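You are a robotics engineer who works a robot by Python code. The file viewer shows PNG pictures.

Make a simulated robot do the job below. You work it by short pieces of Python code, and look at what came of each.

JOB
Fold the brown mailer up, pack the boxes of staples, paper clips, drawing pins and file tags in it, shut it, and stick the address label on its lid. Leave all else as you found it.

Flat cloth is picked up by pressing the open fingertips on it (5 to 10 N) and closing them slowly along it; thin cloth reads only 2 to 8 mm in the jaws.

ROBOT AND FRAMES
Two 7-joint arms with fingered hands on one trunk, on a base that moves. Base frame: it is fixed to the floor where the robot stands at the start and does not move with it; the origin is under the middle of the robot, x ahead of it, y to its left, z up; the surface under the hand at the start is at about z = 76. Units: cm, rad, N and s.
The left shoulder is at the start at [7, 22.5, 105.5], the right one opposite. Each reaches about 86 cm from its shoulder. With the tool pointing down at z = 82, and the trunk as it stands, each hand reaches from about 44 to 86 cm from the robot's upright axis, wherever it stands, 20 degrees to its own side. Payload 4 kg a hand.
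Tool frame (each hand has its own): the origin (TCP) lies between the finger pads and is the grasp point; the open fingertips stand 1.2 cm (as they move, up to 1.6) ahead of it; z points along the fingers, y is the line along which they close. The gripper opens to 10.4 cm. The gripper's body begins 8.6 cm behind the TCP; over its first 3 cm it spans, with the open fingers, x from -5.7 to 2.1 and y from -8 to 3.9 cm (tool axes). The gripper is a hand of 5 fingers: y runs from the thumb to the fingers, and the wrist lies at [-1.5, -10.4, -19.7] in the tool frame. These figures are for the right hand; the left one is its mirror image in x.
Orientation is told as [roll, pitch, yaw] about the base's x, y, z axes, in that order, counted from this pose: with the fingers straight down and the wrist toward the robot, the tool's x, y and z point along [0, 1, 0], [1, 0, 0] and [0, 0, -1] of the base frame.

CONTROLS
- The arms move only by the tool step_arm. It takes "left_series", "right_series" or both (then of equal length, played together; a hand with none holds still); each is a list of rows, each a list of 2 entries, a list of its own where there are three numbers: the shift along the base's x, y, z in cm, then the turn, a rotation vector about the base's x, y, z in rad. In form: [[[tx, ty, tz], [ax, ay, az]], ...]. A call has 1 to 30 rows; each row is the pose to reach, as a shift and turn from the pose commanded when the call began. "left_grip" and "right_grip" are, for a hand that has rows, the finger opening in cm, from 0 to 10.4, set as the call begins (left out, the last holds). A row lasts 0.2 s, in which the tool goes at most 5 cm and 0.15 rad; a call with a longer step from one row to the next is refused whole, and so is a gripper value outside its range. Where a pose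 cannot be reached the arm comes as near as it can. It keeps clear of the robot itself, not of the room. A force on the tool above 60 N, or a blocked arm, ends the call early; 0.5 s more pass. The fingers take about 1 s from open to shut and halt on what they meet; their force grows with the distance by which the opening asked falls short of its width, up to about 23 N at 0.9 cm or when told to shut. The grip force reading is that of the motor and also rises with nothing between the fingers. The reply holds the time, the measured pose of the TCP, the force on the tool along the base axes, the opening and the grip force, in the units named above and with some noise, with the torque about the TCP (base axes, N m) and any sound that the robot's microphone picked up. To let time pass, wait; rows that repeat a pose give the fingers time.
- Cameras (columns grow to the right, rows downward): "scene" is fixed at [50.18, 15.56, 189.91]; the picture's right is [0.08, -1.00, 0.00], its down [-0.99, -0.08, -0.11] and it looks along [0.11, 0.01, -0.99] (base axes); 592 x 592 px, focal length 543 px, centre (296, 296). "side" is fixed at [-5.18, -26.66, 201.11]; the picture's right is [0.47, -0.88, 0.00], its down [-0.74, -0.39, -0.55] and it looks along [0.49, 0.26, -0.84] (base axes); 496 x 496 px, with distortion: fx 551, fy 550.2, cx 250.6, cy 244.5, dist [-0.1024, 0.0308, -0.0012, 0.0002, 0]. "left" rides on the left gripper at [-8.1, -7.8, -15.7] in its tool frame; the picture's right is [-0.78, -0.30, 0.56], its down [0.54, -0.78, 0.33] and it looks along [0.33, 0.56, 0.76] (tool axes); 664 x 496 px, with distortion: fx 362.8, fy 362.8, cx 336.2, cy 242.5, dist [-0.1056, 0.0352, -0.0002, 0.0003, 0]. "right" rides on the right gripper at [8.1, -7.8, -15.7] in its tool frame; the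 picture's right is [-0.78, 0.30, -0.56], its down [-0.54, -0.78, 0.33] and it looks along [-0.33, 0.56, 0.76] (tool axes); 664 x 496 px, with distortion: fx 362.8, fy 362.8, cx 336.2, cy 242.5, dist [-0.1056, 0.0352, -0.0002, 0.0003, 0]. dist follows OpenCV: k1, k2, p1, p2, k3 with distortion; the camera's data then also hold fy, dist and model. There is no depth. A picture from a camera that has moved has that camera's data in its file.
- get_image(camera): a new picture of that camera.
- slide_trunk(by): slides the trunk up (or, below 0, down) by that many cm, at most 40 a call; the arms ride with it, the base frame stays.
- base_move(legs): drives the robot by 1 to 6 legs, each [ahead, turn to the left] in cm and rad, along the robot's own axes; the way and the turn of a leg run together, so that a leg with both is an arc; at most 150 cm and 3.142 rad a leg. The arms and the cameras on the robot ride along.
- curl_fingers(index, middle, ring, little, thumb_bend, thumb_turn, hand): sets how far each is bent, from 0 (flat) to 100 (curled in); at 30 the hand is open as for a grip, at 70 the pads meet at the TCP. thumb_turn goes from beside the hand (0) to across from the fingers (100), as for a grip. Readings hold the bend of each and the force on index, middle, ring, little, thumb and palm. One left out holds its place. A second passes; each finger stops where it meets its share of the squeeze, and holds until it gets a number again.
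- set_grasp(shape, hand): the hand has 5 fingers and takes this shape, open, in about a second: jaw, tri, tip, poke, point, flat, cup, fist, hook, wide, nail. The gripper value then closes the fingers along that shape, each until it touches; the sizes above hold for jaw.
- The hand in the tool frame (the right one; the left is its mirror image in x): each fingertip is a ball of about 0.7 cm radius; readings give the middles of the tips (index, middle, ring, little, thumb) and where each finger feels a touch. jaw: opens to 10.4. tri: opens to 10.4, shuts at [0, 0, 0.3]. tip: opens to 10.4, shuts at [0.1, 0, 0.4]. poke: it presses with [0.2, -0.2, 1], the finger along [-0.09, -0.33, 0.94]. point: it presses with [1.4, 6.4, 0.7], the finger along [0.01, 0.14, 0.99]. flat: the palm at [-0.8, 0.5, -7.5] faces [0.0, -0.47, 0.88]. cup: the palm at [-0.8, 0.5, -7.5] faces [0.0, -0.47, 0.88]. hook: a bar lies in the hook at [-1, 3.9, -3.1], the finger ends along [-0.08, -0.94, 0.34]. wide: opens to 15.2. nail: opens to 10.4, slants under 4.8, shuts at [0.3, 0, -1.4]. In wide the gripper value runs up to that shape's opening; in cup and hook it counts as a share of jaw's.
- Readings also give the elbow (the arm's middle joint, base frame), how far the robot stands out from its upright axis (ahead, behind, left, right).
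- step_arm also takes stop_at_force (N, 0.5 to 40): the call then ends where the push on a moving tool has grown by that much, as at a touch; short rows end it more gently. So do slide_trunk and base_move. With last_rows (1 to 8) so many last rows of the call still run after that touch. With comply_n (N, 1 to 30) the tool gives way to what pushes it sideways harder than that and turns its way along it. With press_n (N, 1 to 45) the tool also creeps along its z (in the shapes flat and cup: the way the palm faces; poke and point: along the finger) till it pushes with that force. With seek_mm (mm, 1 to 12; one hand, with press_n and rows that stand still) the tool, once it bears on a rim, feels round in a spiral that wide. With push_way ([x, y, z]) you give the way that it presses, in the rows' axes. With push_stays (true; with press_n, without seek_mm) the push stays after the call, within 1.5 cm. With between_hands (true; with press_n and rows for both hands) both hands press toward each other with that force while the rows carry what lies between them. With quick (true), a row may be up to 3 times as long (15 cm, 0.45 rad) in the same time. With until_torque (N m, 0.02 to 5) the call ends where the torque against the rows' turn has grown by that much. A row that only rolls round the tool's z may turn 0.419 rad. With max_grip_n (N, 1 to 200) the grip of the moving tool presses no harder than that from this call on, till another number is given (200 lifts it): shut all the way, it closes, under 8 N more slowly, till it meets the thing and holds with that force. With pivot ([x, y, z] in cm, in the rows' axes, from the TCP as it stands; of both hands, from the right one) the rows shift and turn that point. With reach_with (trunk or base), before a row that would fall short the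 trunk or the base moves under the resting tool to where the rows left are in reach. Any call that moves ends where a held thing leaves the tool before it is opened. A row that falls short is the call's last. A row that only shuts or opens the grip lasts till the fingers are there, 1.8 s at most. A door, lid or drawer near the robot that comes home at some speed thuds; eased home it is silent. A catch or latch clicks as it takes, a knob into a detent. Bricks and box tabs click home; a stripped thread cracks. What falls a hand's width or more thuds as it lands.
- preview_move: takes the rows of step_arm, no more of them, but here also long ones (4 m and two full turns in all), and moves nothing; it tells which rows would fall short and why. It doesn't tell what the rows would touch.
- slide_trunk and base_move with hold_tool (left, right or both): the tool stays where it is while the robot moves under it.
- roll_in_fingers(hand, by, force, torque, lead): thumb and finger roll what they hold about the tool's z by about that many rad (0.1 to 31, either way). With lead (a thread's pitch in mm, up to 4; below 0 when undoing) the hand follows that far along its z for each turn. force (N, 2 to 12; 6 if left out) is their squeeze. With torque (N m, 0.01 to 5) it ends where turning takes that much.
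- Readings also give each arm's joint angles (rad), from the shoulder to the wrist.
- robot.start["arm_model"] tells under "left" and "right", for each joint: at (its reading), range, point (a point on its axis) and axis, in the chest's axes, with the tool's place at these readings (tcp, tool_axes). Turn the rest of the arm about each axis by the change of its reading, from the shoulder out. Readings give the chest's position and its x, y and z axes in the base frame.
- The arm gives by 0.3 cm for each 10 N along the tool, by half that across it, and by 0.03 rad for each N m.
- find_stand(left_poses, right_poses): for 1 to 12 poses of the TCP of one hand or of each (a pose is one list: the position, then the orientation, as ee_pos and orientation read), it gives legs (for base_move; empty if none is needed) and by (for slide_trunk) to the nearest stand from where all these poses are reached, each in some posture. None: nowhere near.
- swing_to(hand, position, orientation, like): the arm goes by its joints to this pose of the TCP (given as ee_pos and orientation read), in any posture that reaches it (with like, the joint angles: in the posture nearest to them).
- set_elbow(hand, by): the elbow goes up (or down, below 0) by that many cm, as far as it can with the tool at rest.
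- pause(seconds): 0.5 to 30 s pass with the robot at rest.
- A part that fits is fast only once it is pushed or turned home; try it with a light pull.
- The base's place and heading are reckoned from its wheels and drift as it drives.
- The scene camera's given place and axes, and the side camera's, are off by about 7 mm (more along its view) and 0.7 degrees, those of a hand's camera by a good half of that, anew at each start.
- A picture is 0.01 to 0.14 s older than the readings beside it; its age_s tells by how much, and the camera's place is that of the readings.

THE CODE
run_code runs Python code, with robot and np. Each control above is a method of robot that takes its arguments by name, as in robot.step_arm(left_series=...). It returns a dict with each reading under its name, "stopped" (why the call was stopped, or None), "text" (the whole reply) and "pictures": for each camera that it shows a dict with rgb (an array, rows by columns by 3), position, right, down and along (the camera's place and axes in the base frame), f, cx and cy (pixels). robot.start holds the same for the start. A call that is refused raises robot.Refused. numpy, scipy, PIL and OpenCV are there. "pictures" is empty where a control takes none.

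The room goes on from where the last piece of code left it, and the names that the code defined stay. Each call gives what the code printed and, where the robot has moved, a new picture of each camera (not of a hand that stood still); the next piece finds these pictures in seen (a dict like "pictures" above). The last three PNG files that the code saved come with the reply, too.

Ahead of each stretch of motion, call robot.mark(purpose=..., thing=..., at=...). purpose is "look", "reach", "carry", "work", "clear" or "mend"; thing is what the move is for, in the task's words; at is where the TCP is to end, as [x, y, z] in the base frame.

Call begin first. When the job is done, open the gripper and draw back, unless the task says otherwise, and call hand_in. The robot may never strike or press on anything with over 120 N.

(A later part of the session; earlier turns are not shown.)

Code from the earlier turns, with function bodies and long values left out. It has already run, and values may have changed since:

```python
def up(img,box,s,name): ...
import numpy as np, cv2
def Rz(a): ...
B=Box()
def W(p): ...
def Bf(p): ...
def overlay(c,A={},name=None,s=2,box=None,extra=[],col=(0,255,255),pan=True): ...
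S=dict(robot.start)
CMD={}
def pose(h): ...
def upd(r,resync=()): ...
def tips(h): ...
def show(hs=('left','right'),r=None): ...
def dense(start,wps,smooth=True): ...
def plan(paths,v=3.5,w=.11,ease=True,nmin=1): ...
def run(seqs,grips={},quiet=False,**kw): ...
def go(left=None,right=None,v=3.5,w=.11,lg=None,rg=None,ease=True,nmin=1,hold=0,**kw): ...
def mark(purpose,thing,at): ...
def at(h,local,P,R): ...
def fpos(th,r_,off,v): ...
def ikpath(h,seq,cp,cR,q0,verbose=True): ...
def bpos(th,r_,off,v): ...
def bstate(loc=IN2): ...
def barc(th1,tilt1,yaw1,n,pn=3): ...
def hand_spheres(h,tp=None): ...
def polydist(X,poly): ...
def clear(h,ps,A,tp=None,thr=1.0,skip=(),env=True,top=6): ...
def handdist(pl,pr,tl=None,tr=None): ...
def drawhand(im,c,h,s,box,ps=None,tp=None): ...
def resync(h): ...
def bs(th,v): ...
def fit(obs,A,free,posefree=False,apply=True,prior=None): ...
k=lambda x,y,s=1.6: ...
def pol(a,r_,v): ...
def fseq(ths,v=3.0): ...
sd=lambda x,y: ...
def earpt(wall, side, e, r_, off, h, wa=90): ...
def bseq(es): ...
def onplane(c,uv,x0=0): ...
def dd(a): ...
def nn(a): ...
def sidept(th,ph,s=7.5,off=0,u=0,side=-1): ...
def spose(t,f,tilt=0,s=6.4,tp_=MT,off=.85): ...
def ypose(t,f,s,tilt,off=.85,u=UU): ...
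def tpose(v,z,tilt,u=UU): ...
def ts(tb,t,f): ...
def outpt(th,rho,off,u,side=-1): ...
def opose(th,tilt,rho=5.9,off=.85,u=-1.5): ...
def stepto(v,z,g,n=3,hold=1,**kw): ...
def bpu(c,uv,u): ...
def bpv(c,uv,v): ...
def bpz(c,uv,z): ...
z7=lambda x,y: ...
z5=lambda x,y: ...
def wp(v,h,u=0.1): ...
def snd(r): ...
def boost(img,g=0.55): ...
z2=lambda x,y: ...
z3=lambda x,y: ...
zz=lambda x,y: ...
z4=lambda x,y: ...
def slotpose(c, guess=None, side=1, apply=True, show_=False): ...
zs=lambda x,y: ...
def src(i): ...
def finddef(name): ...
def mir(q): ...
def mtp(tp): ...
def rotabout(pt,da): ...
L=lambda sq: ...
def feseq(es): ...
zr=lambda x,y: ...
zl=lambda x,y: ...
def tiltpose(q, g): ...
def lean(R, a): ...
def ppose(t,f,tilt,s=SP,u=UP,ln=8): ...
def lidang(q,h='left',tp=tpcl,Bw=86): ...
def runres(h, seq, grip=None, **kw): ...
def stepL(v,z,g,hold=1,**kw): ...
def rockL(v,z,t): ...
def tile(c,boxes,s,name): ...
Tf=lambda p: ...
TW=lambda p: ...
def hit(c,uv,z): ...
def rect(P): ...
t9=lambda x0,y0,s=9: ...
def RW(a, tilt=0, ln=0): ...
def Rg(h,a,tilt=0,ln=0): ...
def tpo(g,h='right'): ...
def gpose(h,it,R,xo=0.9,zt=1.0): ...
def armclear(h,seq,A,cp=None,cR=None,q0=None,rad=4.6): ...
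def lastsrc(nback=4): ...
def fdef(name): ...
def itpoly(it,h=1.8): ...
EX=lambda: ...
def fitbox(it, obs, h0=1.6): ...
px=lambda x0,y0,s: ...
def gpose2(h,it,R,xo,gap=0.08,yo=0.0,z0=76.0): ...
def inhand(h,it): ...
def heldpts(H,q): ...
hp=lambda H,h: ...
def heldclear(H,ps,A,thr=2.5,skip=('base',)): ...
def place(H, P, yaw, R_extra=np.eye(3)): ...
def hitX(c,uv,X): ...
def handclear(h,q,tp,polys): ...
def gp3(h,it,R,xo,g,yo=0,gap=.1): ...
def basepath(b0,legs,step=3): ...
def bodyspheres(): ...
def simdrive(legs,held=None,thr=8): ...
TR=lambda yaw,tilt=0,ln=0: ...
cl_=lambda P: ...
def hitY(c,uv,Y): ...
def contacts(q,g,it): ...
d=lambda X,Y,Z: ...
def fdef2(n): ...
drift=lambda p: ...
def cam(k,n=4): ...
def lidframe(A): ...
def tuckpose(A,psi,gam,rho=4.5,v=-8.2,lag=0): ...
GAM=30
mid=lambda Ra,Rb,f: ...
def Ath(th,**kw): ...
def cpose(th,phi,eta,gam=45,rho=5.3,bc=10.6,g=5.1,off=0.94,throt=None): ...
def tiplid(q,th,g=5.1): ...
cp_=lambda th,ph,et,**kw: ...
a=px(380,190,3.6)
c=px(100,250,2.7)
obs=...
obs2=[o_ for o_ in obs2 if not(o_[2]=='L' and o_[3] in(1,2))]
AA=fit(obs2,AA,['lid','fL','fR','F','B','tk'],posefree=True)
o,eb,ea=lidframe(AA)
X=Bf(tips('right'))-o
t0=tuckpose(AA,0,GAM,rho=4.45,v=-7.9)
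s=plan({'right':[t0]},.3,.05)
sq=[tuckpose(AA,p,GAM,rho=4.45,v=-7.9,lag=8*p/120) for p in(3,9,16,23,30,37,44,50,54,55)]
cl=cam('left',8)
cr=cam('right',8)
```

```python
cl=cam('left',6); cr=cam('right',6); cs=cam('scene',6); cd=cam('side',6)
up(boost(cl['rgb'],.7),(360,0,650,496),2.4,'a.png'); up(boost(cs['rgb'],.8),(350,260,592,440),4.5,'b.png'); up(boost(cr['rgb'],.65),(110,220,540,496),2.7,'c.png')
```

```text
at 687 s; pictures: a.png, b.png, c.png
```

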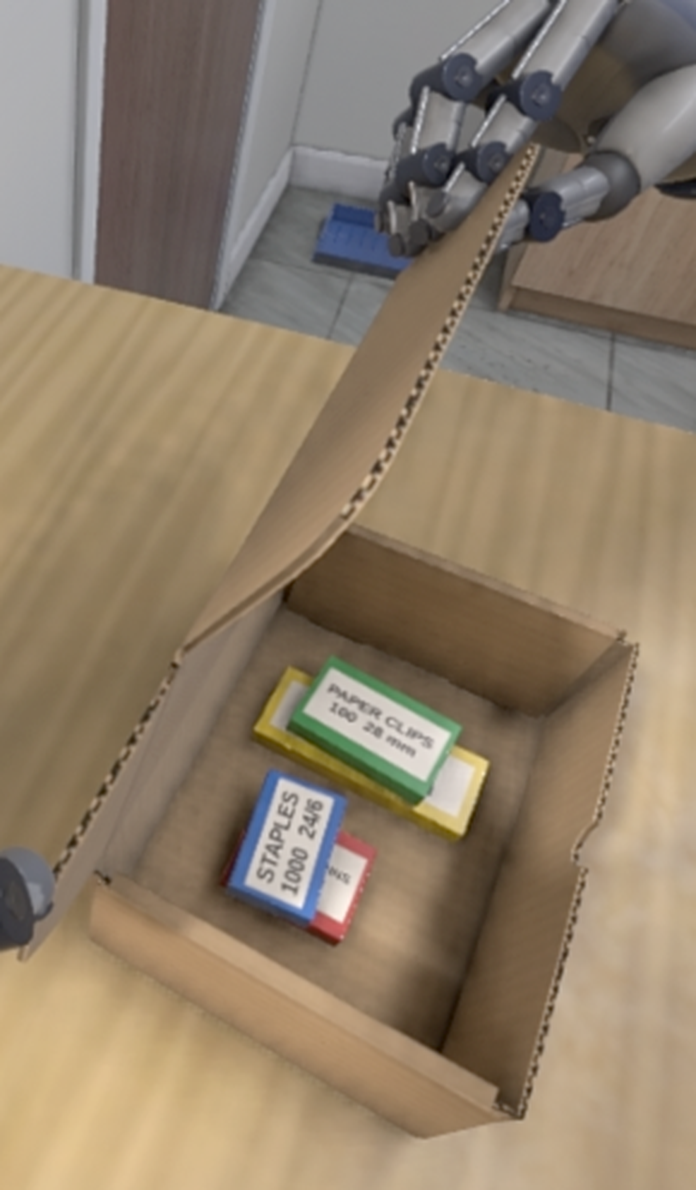

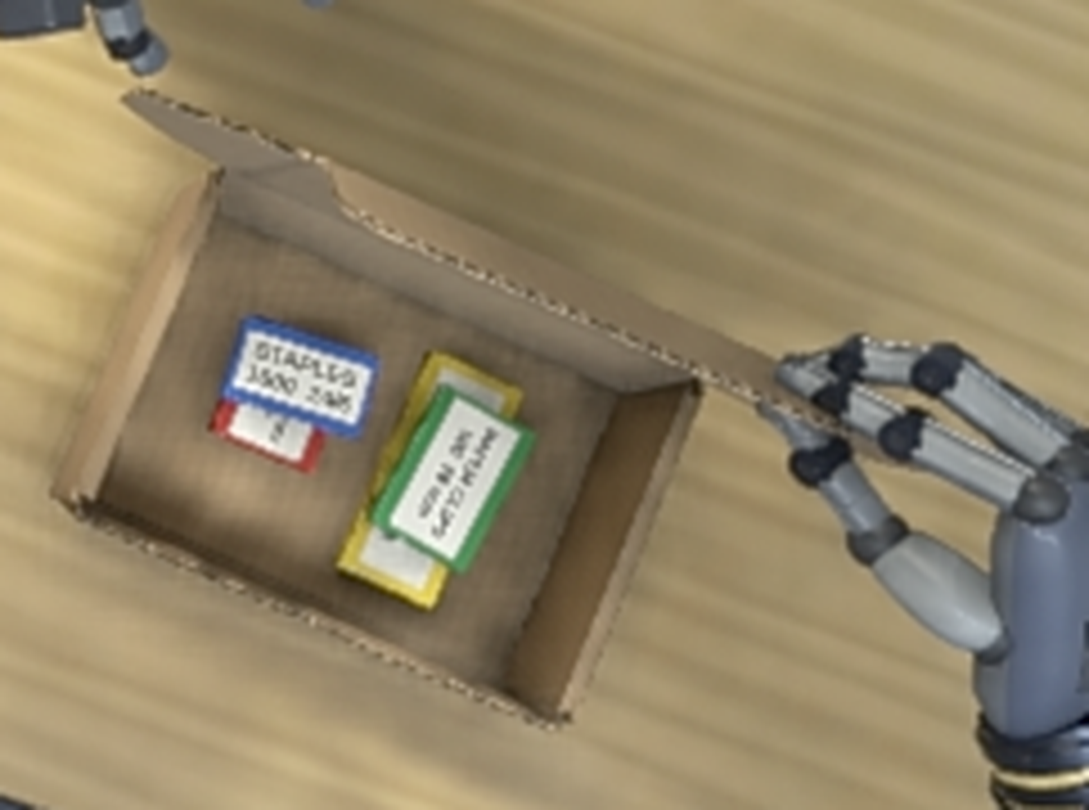

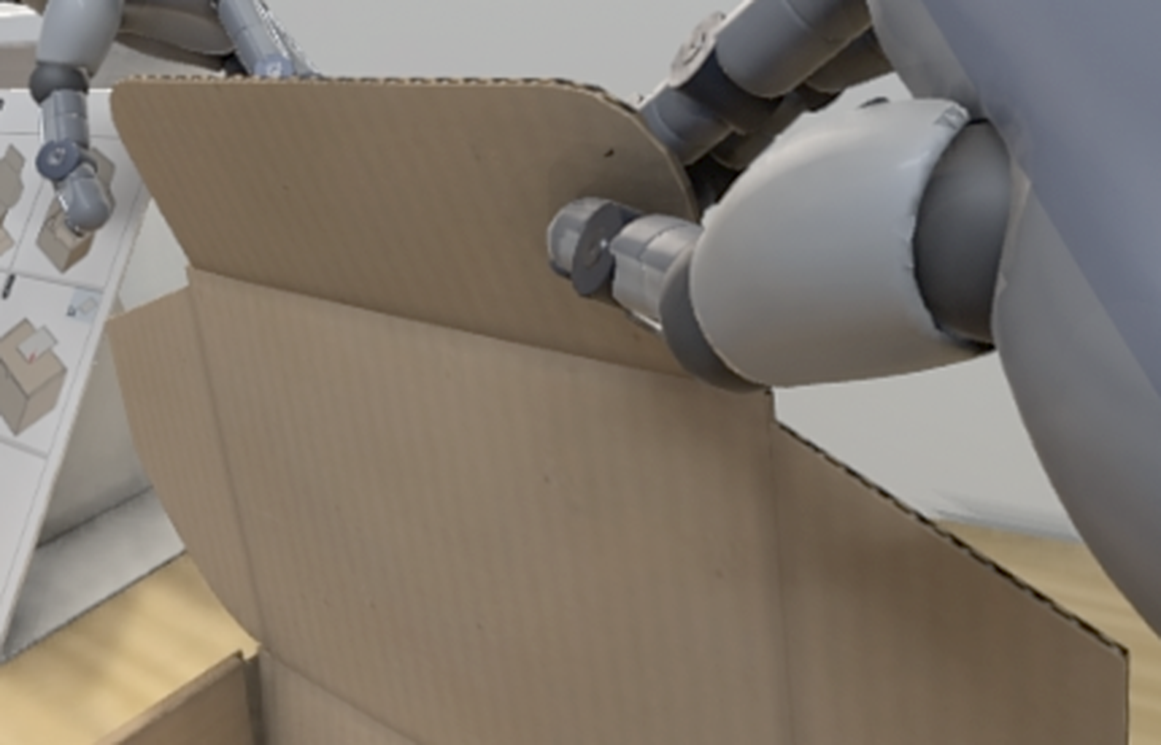

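```python
a=px(360,0,2.4); c=px(110,220,2.7)
obs=[(cl,a(637,645),'F',3),(cl,a(522,1118),'F',2),(cl,a(422,1137),'L',0),(cl,a(100,876),'B',2),(cl,a(177,657),'lid',2),(cl,a(26,958),'fL',4),(cl,a(548,717),'Ri',3),(cl,a(284,600),'Ri',2),(cl,a(500,215),'tk',(3,4)),(cl,a(375,475),'tk',(3,4)),
     (cr,c(188,266),'lid',2),(cr,c(773,390),'lid',3),(cr,c(1128,655),'fR',5),(cr,c(107,321),'fL',5),(cr,c(260,647),'lid',1),(cr,c(200,78),'tk',(3,4)),(cr,c(520,81),'tk',(3,4))]
A3=fit(obs,dict(AA,tk=35,lid=3),['lid','fL','fR','F','B','tk'],posefree=True)
o,eb,ea=lidframe(A3); cpt=o+14.75*eb; print('theta',180-A3['B']-A3['lid'],'crease',np.round(cpt,2),'TCP',np.round(Bf(pose('right')[0]),2))
F=np.array(S['right_mean force'])@Rz(B.a); T=100*np.array(S['right_wrist_torque'])@Rz(B.a); P=Bf(pose('right')[0]); print(F,T)
for nm,q in(('tuck crease',cpt),('lid hinge',o),('back base',[7.7,0,0])): print(nm,np.round(T+np.cross(P-q,F),1))
overlay(cl,A3,'a.png',1.6); overlay(cr,A3,'b.png',1.6)
```

```text
{'lid': 6.0, 'fL': -0.6, 'fR': 9.2, 'F': 86.4, 'B': 86.9, 'tk': 18.6} pose [ 1.43  0.87 -6.19] res(mm) [ 1.8 -1.6 -0.  -1.2 -0.2  0.2  0.5 -2.3 -0.3  2.7 -0.5  2.3 -2.7 -0.9
  4.5  3.1  0.4 -0.1  0.1 -1.2 -1.1 -0.9  0.   0.  -0.2 -2.5  1.   1.5
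 -0.2 -0.4]
theta 87.03877637260386 crease [ 7.35  0.   22.42] TCP [ 5.75 -8.18 26.17]
[-1.67699984 -0.59880844  9.05      ] [-4.92041326  9.88885905  7.        ]
tuck crease [-76.7  18.1  -5.8]
lid hinge [-67.9   0.3  -5.3]
back base [-63.3 -16.4  -5.5]
at 687 s; pictures: a.png, b.png
```

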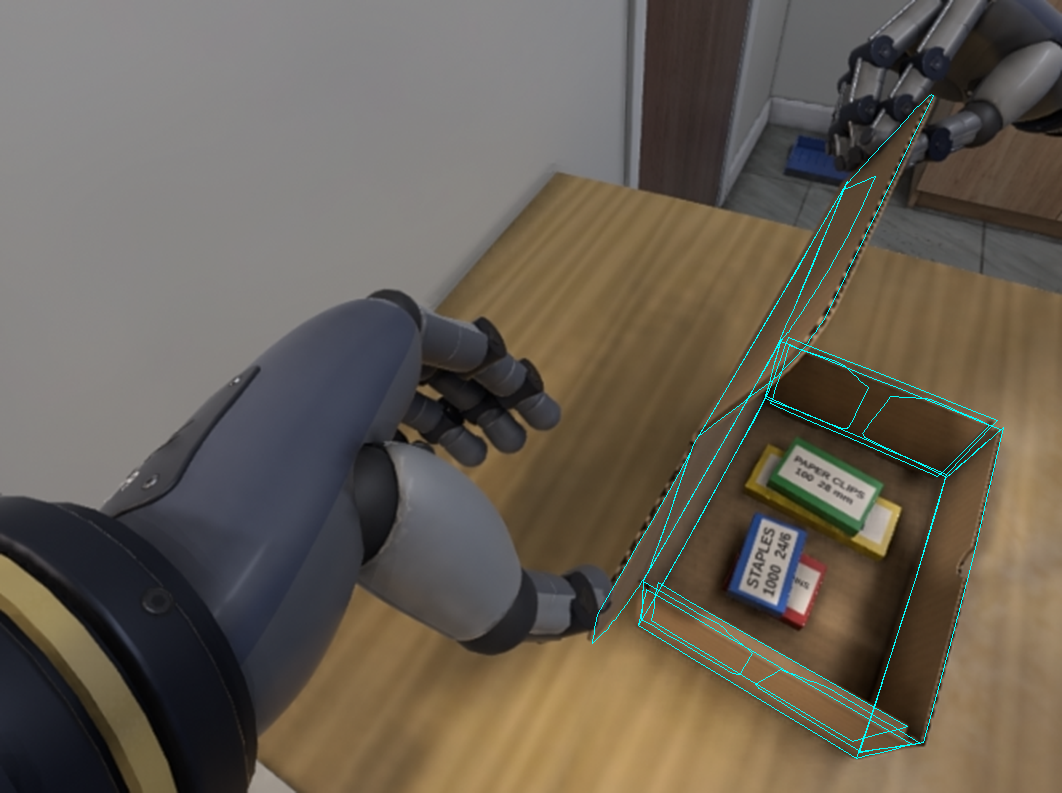

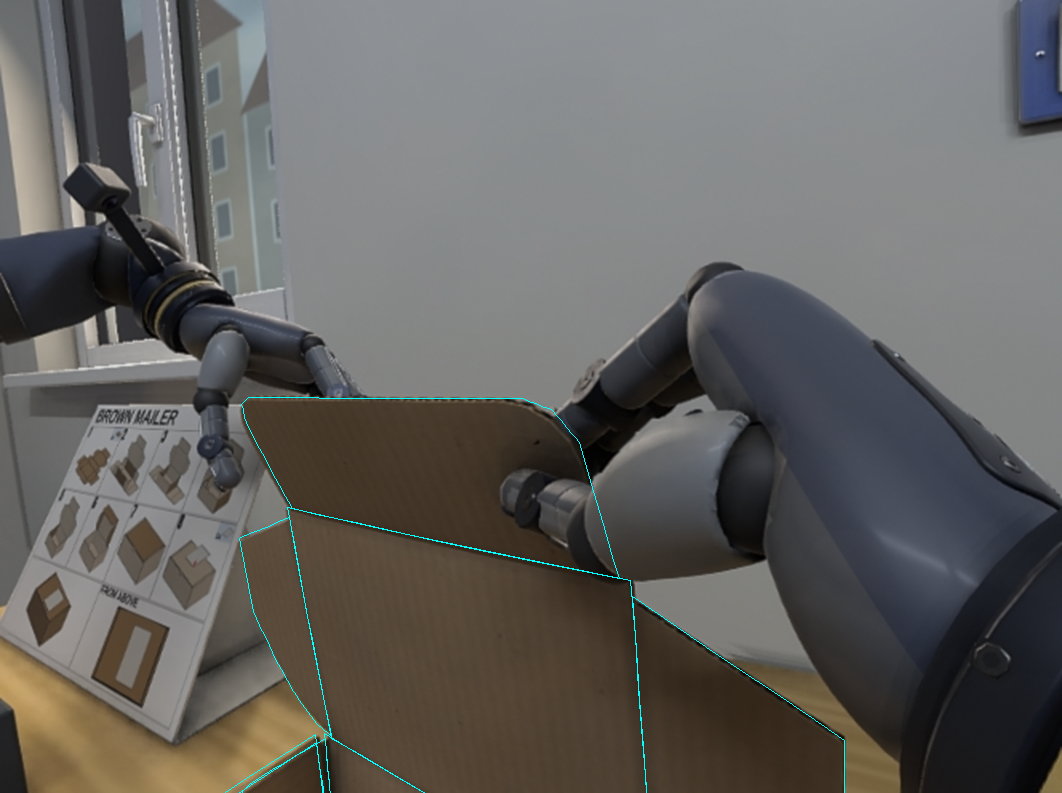

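```python
AA=A3
def tuckpose(A,psi,gam,rho=4.5,v=-8.2,lag=0):
    o,eb,ea=lidframe(A); c=o+14.75*eb; f=lambda p:(eb*np.cos(np.radians(p))+ea*np.sin(np.radians(p)),-eb*np.sin(np.radians(p))+ea*np.cos(np.radians(p)))
    e,n=f(psi); e2,n2=f(psi-lag); g=np.radians(gam)
    z=np.array([0,1,0])*np.cos(g)-e2*np.sin(g); y=-n2; R=Rz(B.a)@np.c_[np.cross(y,z),y,z]
    return at('right',[0.15,0.05,.35],W(c+rho*e+[0,v,0]),R)
p,R=pose('right'); o,eb,ea=lidframe(AA); X=Bf(p+R@[.25,.17,.35])-o-14.75*eb; RHO=np.hypot(X@ea,X@eb); VP=X[1]; print(RHO,VP,np.degrees(np.arctan2(X@ea,X@eb)))
tr=tuckpose(AA,19,GAM,RHO,VP,lag=-8); print(np.round(Bf(tr[0])-Bf(p),2))
l0=CMD['left']; Rh=l0[1]; th_=np.array(S['left_fingertips'][4])
hold=lambda P:at('left',th_,W(P),Rh)
wl=[(l0[0]+Rz(B.a)@[0,2.5,3.5],Rh),hold([4,22,26]),hold([-4,16,15]),hold([-4.6,11.6,10.2])]
ps=dense(l0,wl+[hold([-4.6,11.35,8.6])])[::3]; clear('left',ps,AA,thr=2.5,top=6); armclear('left',wl,AA); clear('left',[ps[-1]]*4,[Ath(97,tk=p) for p in(30,60,90,120)],thr=4,skip=('L','Li','FL','F'))
print([handdist(ps[-1],tuckpose(Ath(97),p,GAM,RHO,VP))[0] for p in(30,75,120)])
```

```text
4.199920976709621 -7.742851093626797 18.74958284556754
[-0.04  0.06  0.16]
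left [(-0.6, 'little', 'fL', '@64'), (-0.6, 'littletip', 'fL', '@64'), (-0.6, 'ring', 'fL', '@67'), (-0.6, 'ringtip', 'fL', '@60'), (-0.1, 'littletip', 'Li', '@106'), (0.2, 'littletip', 'BL', '@106'), (0.2, 'thumbtip', 'L', '@106'), (0.3, 'middle', 'fL', '@67'), (0.3, 'thumbtip', 'FL', '@106'), (0.3, 'thumbtip', 'Li', '@106'), (0.4, 'middletip', 'fL', '@59'), (0.5, 'littletip', 'L', '@106')]
[11. 18. 28.] err 0.0 mar 0.58 j6 reach 58.6 elb [-21.  38.  35.] board 16.1
[ 7. 20. 26.] err 0.0 mar 0.60 j6 reach 55.3 elb [-24.  41.  33.] board 17.8
[-1. 14. 15.] err 0.0 mar 0.89 j4 reach 46.9 elb [-31.  43.  26.] fL 15.5
[-2. 10. 11.] err 0.0 mar 0.88 j4 reach 46.7 elb [-30.  41.  23.] fL 10.7
left [(0.2, 'littletip', 'BL', '@0'), (1.3, 'little', 'BL', '@3'), (1.6, 'ringtip', 'BL', '@0'), (1.8, 'palm', 'tk', '@3'), (2.0, 'ring', 'BL', '@0'), (2.2, 'index', 'tk', '@3'), (2.3, 'little', 'fL', '@3'), (2.4, 'palm', 'fL', '@0'), (2.8, 'ring', 'fL', '@0'), (2.8, 'ring', 'lid', '@3'), (3.0, 'littletip', 'fL', '@0'), (3.1, 'little', 'lid', '@3')]
[19.0, 17.2, 15.7]
at 687 s; pictures: none, as the robot has not moved
```

```python
Rh=mir(cpose(55,97,20,55))[1]
hold=lambda P,R=None:at('left',th_,W(P),Rh if R is None else R)
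wl=[(l0[0]+Rz(B.a)@[0,3,4],l0[1]),hold([4,24,27],mid(l0[1],Rh,.3)),hold([-4,20,22],mid(l0[1],Rh,.8)),hold([-5,14,14]),hold([-4.6,11.4,10.0])]
ps=dense(l0,wl+[hold([-4.6,11.35,8.6])])[::3]; clear('left',ps,AA,thr=2.5,top=6); armclear('left',wl,AA); clear('left',[ps[-1]]*4,[Ath(97,tk=p) for p in(30,60,90,120)],thr=4,skip=('L','Li','FL','F'))
mark('mend','hold the tray down by its left wall',ps[-1][0])
CMD['right']=CMD['right']
s=plan({'left':wl},3.2,.11); n=len(s['left']); sr=plan({'right':[tr]},.3,.07)['right']; print(n,len(sr))
s['right']=(sr+[tr]*n)[:n]
r=run(s); show()
cl=cam('left',4); cr=cam('right',4); cs=cam('scene',4); overlay(cl,AA,'a.png',1.6,extra=[W([-4.6,11.35,7.84])[None]]); overlay(cr,AA,'b.png',1.6); overlay(cs,AA,'c.png',4,(330,250,592,440))
```

```text
left [(0.2, 'thumbtip', 'L', '@120'), (0.2, 'thumbtip', 'Li', '@120'), (0.3, 'thumbtip', 'FL', '@120'), (1.6, 'thumb', 'L', '@120'), (2.0, 'thumb', 'FL', '@120'), (2.0, 'thumb', 'Li', '@120')]
[11. 19. 28.] err 0.0 mar 0.56 j6 reach 58.7 elb [-21.  38.  35.] board 16.4
[ 7. 22. 28.] err 0.0 mar 0.75 j6 reach 52.6 elb [-27.  44.  32.] board 20.7
[-1. 19. 24.] err 0.0 mar 0.54 j4 reach 38.6 elb [-40.  49.  29.] disp 22.2
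[-2. 13. 16.] err 0.0 mar 0.44 j4 reach 36.2 elb [-41.  47.  24.] disp 14.6
[-2. 10. 12.] err 0.0 mar 0.50 j4 reach 37.7 elb [-40.  44.  21.] disp 11.6
left [(3.6, 'ringtip', 'BL', '@3'), (3.8, 'middle', 'tk', '@3'), (4.0, 'index', 'tk', '@3')]
11 4
  > ['right_touch: [[0.87, 0.0, 0.33], [-0.98, -0.23, 0.2], [-2.75, -0.41, -0.02], -, [-0.01, -0.49, 0.39]]', "left joints allow a turn about the tool's z of: [0.0, -1.92]", "right joints allow a turn about the tool's z of: [2.269, -0.175]"]
left box [-2.34 10.19 11.96] rpy [-21.8 -32.5 -23.8] err [-0.25 -0.29 -0.12] F(box) [-0.4 -0.1  0.9] w 5.17 ff [0.0, 0.0, 0.0, 0.0, 0.0, 0.0] q [ 0.47  0.9  -0.86  2.02  0.94 -0.33  0.32]
right box [ 5.39 -7.91 26.37] rpy [ 60.2 -30.   -0.1] err [-0.32  0.21  0.04] F(box) [-0.5  0.5  3. ] w 0.0 ff [13.3, 0.7, 3.7, 0.1, 17.0, 0.0] q [ 0.25  0.57 -0.23  2.11  0.87 -0.6   0.73]
t 689.8 stopped: None
at 690 s; pictures: scene, right, left, side, a.png, b.png, c.png
```

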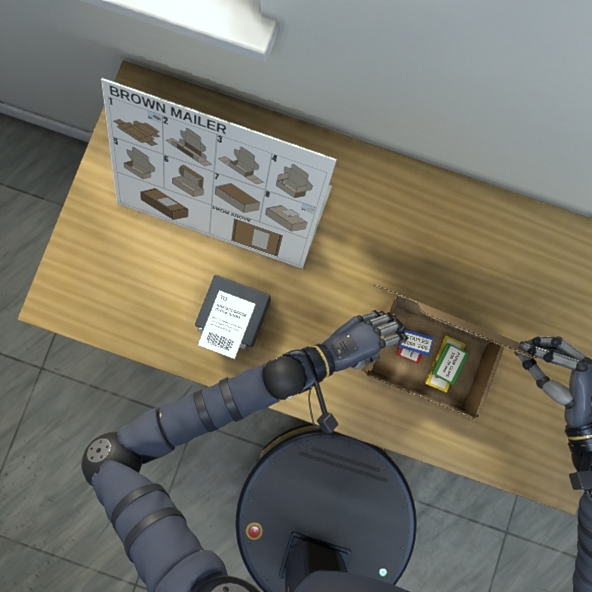

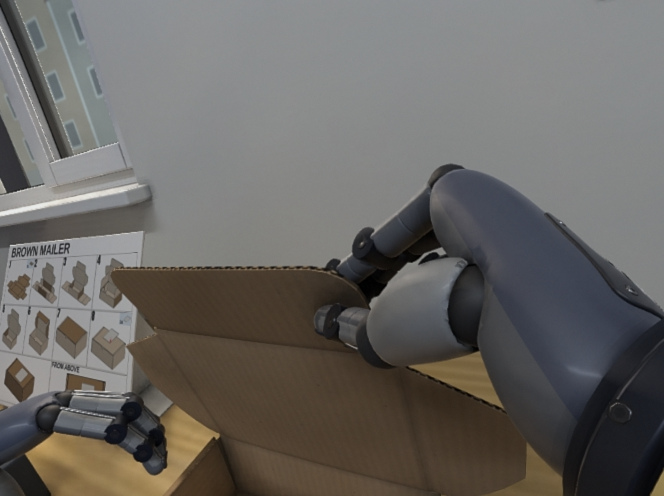

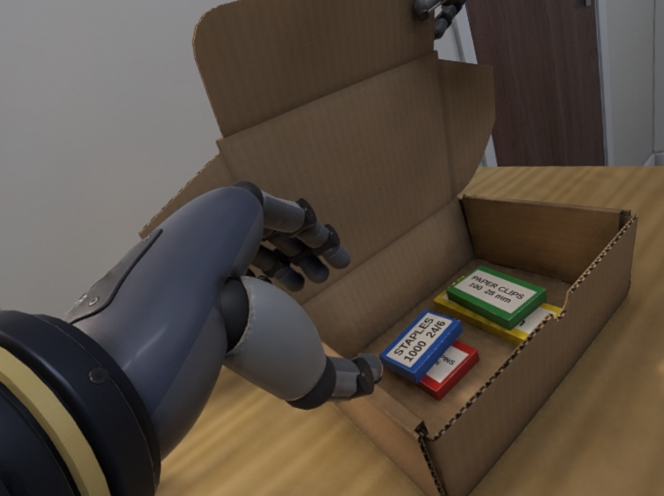

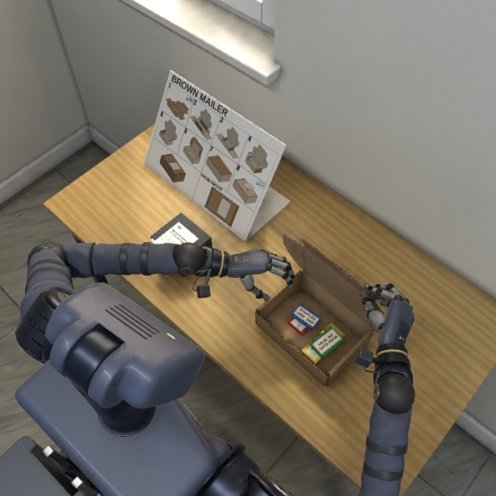

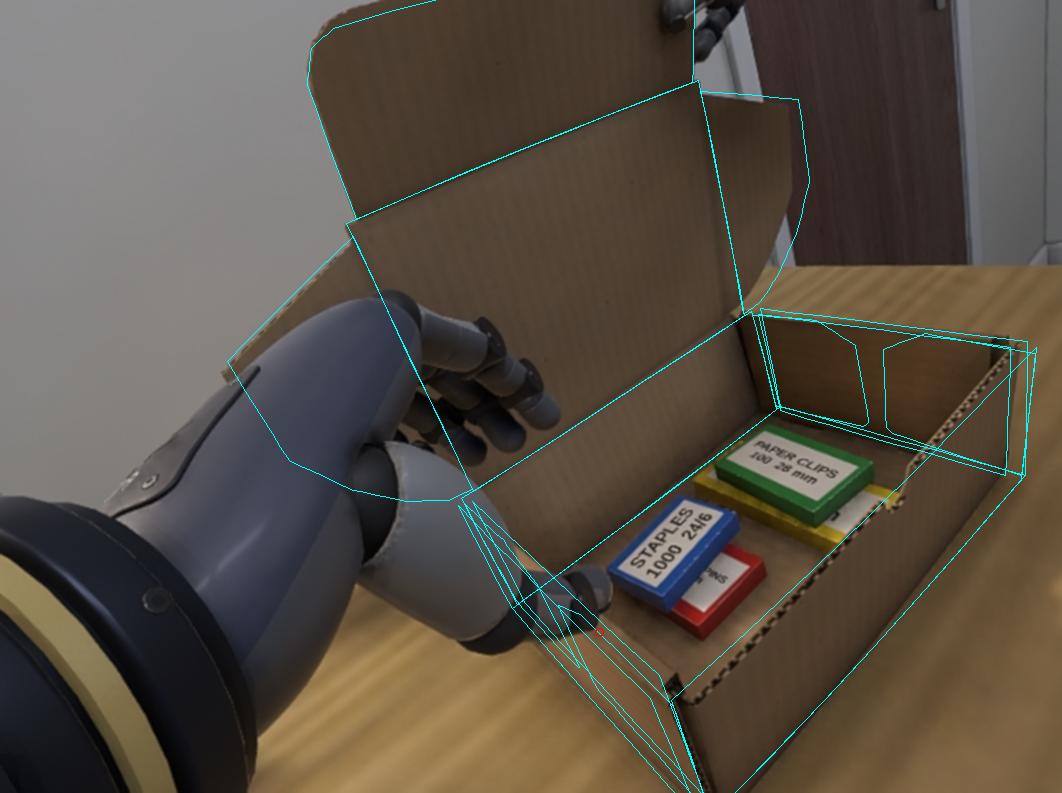

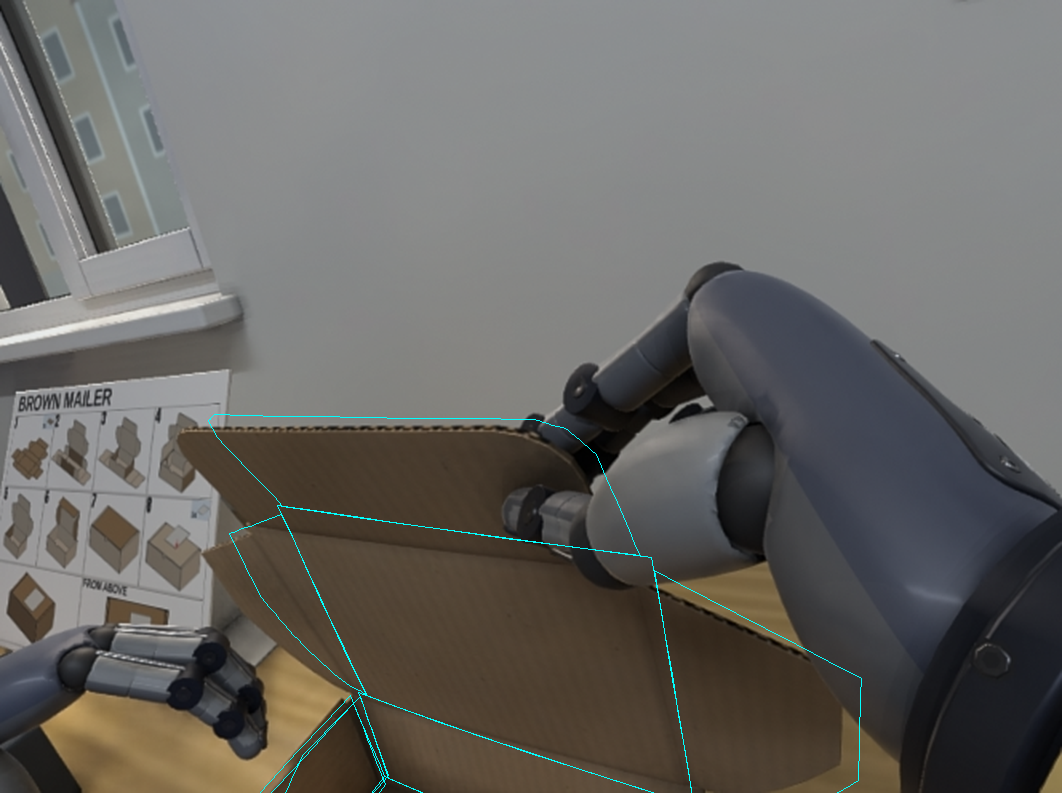

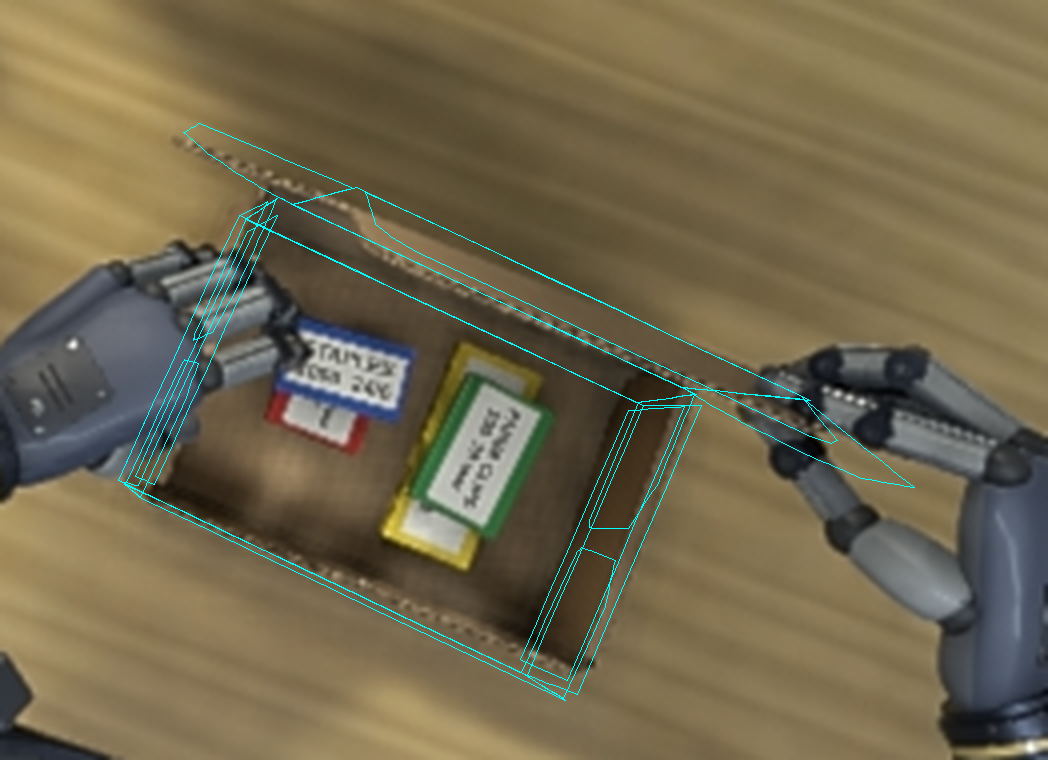

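```python
obs=[(cl,k(1019,345),'F',3),(cl,k(693,707),'F',2),(cl,k(694,79),'lid',3),(cl,k(347,224),'lid',2),(cl,k(790,105),'fR',5),(cl,k(222,375),'fL',5),(cl,k(739,315),'lid',0),(cl,k(1008,468),'F',0),(cl,k(820,705),'F',(0,1)),
     (cr,k(248,525),'lid',2),(cr,k(204,553),'fL',5),(cr,k(840,766),'fR',4),(cr,k(300,429),'tk',(3,4)),(cr,k(480,430),'tk',(3,4)),(cr,k(357,692),'lid',1)]
AA=fit(obs,AA,['lid','fL','fR','F','B','tk'],posefree=True)
def moments(A,h='right'):
    o,eb,ea=lidframe(A); cpt=o+14.75*eb; F=np.array(S.get(h+'_mean force',S[h+'_ft_force']))@Rz(B.a); T=100*np.array(S[h+'_wrist_torque'])@Rz(B.a); P=Bf(pose(h)[0])
    print('theta %.1f tk %.1f'%(180-A['B']-A['lid'],A['tk']),'F',np.round(F,1),'T',np.round(T),{nm:round(float((T+np.cross(P-q,F))[1]),1) for nm,q in(('tuck',cpt),('lid',o),('base',np.array([7.7,0,0])))})
print(np.round(Bf(tips('left')[4]),2)); err=pose('left')[0]-CMD['left'][0]
tg=hold([-4.6,11.38,8.75]); tg=(tg[0]-err*[1,1,0],tg[1])
r=go(left=[(tg[0]+[0,0,.7],Rh),tg],v=.6); print(np.round(Bf(tips('left')[4]),2))
r=run({'left':[CMD['left']]*5},press_n=13,push_way=[0,0,-1],push_stays=True); show(); print(np.round(Bf(tips('left')[4]),2),np.round(Bf(pose('left')[0]+pose('left')[1]@S['left_touch'][4]),2)); moments(AA)
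cl=cam('left',4); cr=cam('right',4); overlay(cl,AA,'a.png',1.6); overlay(cr,AA,'b.png',1.6)
```

```text
{'lid': 9.7, 'fL': -0.3, 'fR': 8.0, 'F': 85.5, 'B': 87.8, 'tk': 13.2} pose [0.23 0.08 3.02] res(mm) [ 1.  -1.3 -0.2 -1.2  3.5  1.6  0.1  1.4  1.3 -0.5 -1.1  0.2 -4.9  2.1
 -1.   1.5  0.5  0.9 -1.5 -1.4 -1.7  2.2 -0.7  0.2 -0.2 -0.1  4.4]
[-4.5  11.27  9.88]
  > ['right_touch: [[0.94, 0.0, 0.4], [-0.9, -0.18, 0.26], [-2.66, -0.39, -0.12], -, [-0.16, -0.38, 0.41]]', "left joints allow a turn about the tool's z of: [0.0, -1.92]"]
[-4.55 11.59  8.66]
  > ['left_mean force: [-1.71, 4.16, 10.17]', 'left_still pressing with: 13', 'left_touch: [-, -, -, -, [0.12, -3.34, 1.04]]', 'right_mean force: [0.2, 0.47, 1.65]', 'right_touch: [[0.52, -0.03, 0.39], [-1.08, -0.16, 0.24], [-2.56, -0.35, -0.1], -, [-0.12, -0.35, 0.4]]', "left joints allow a turn about the tool's z of: [0.0, -1.92]"]
left box [-2.05 10.71 10.41] rpy [-21.9 -32.4 -26.9] err [0. 0. 0.] F(box) [-1.9  2.3 12.4] w 5.08 ff [0.0, 0.0, 0.0, 0.0, 13.1, 0.1] q [ 0.47  0.92 -0.9   1.99  0.97 -0.28  0.28]
right box [ 4.71 -8.15 26.51] rpy [ 60.2 -30.2  -3.2] err [-0.33  0.33  0.18] F(box) [-0.3  1.2  2.4] w 0.0 ff [12.2, 1.4, 4.5, 0.1, 16.8, 0.1] q [ 0.25  0.57 -0.23  2.11  0.87 -0.59  0.73]
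t 692.4 stopped: None
[-4.44 11.57  8.59] [-4.21 11.49  7.77]
theta 82.4 tk 13.2 F [0.  0.5 1.6] T [-1.  4. 12.] {'tuck': 6.2, 'lid': 10.0, 'base': 9.9}
at 692 s; pictures: scene, left, side, a.png, b.png
```

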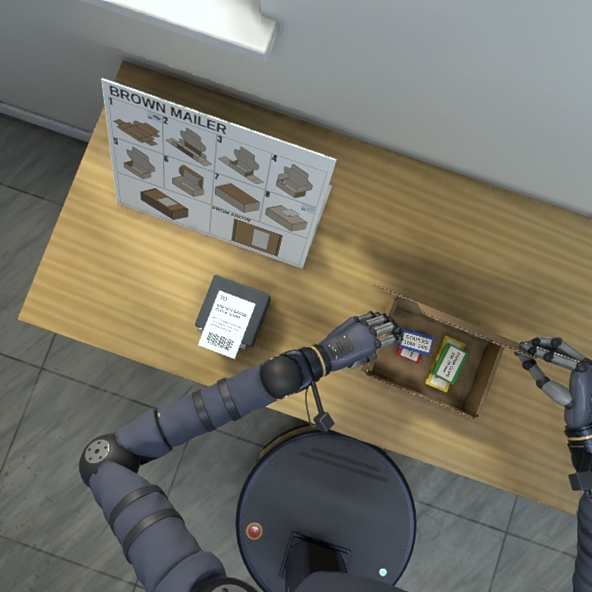

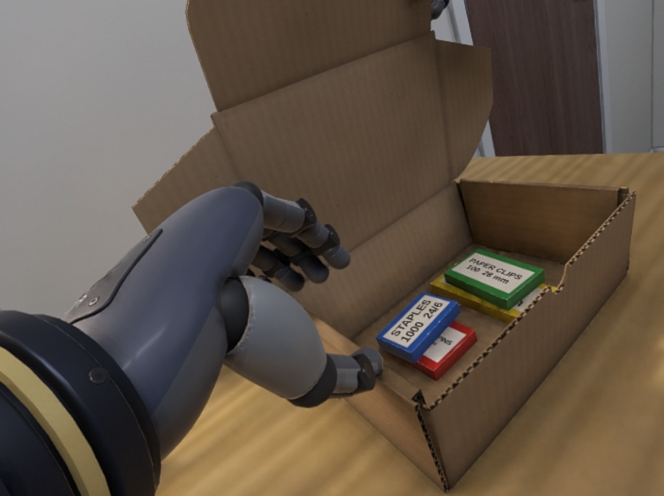

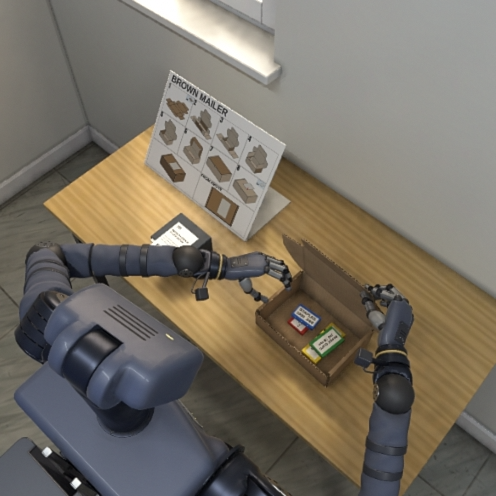

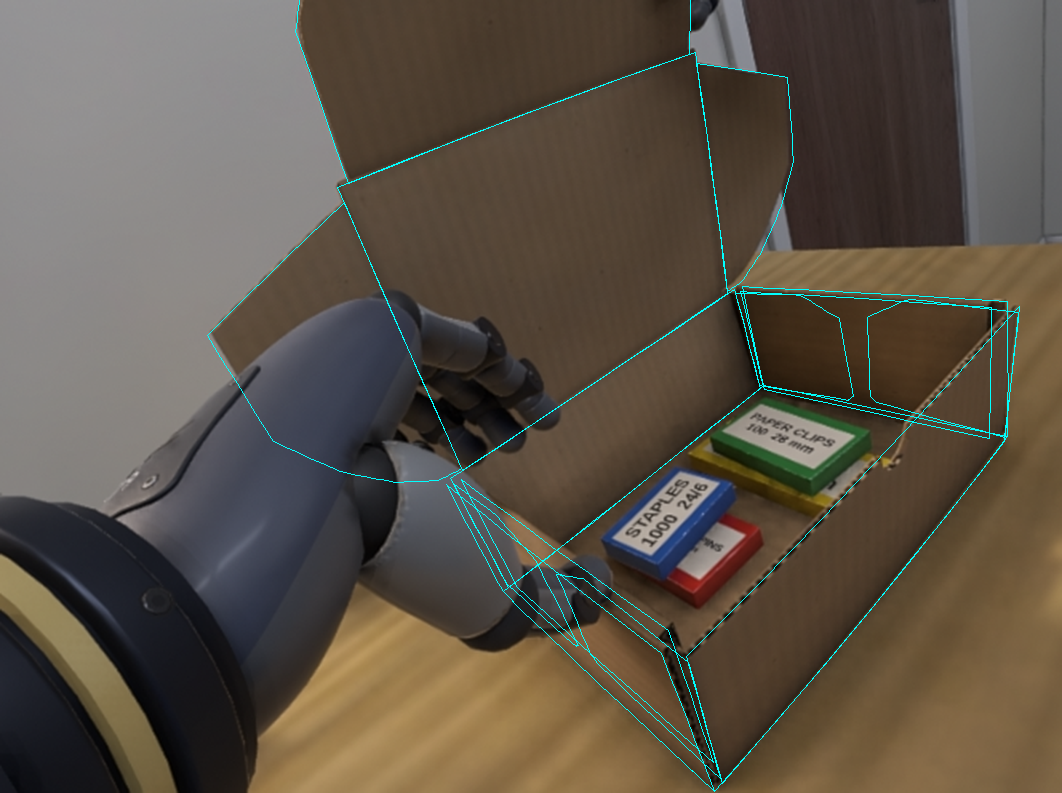

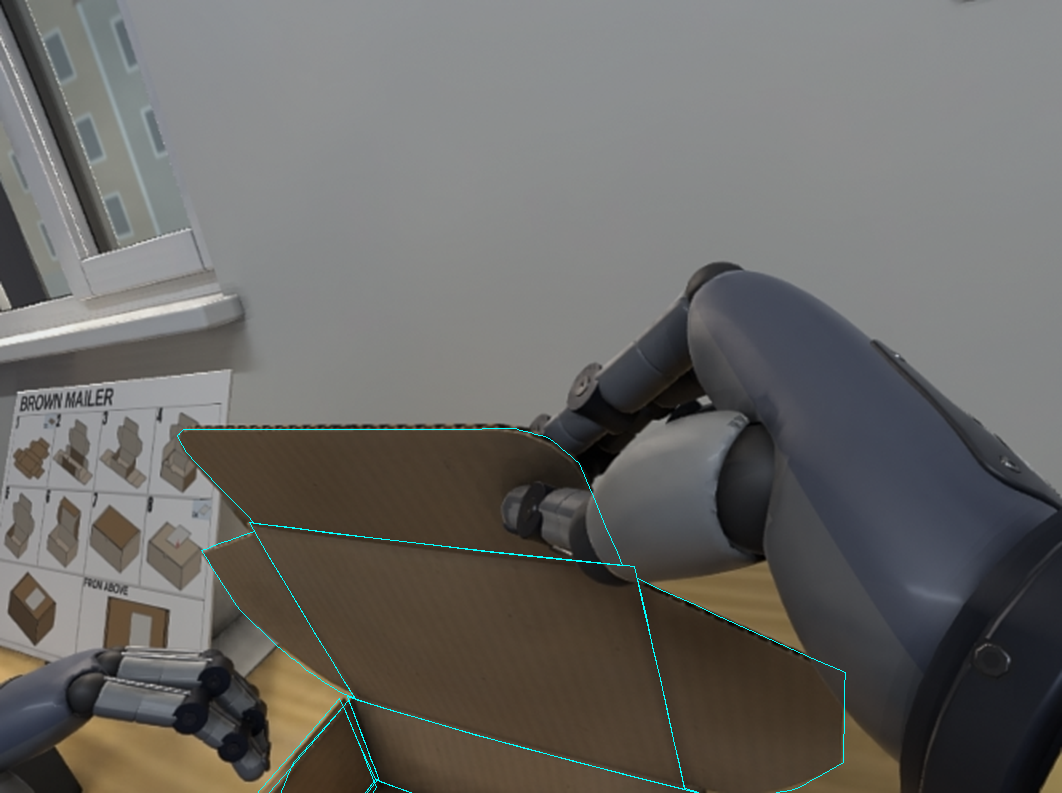

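```python
p,R=pose('right'); o,eb,ea=lidframe(AA); X=Bf(p+R@[.15,-.15,.35])-o-14.75*eb; RHO=np.hypot(X@ea,X@eb); VP=X[1]; print(RHO,VP,np.degrees(np.arctan2(X@ea,X@eb)))
def tkp(th,psi,lead,od):
    q=tuckpose(Ath(th),psi,GAM,RHO,VP,lag=-lead); return (q[0]+q[1]@[0,.2,0]+[0,0,-od],q[1])
mark('work','tuck of the lid: crease it',tkp(97,115,0,.4)[0])
wp=[tkp(86,20,10,.15),tkp(92,32,10,.35),tkp(97,46,8,.45),tkp(99,62,6,.45)]
print(np.round([Bf(q[0]) for q in wp],2))
s=plan({'right':wp},.7,.07); r=runres('right',s['right']+[wp[-1]]*2); show()
cl=cam('left',4); cr=cam('right',4); A4=Ath(99,tk=62); moments(A4); overlay(cl,A4,'a.png',1.6); overlay(cr,A4,'b.png',1.6)
```

```text
4.3224505961648845 -7.768828858737127 11.690456639420539
[[ 5.3  -8.15 26.33]
 [ 6.43 -8.15 25.96]
 [ 7.14 -8.15 25.38]
 [ 6.89 -8.15 24.57]]
  > ['left_mean force: [0.42, 0.38, 13.47]', 'left_still pressing with: 13', 'left_touch: [-, -, -, -, [0.2, -3.58, 1.05]]', 'right_mean force: [-1.12, 0.26, 11.16]', 'right_touch: [[0.98, 0.22, 0.58], [-0.87, -0.05, 0.08], [-2.73, -0.31, -0.09], -, [0.1, -0.21, 0.43]]', "right joints allow a turn about the tool's z of: [0.175, -4.712]"]
left box [-2.09 10.52 10.67] rpy [-21.9 -32.7 -26.9] err [-0.04 -0.19  0.26] F(box) [ 0.4  1.2 12.8] w 5.45 ff [0.0, 0.0, 0.0, 0.1, 12.8, 0.1] q [ 0.47  0.91 -0.89  1.99  0.97 -0.28  0.28]
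right box [ 6.53 -8.09 25.11] rpy [ 60.6 -59.9  -0.4] err [-0.35  0.06  0.54] F(box) [-1.3 -1.5  8.6] w 0.0 ff [14.9, 2.4, 4.4, 0.0, 16.1, 0.0] q [ 0.58  0.92 -0.94  1.85  1.07  0.39  0.4 ]
t 694.9 stopped: None
theta 99.0 tk 62.0 F [-1.1 -0.1 11.2] T [-0.  1. -2.] {'tuck': 39.7, 'lid': -2.7, 'base': -14.8}
at 695 s; pictures: scene, right, left, side, a.png, b.png
```

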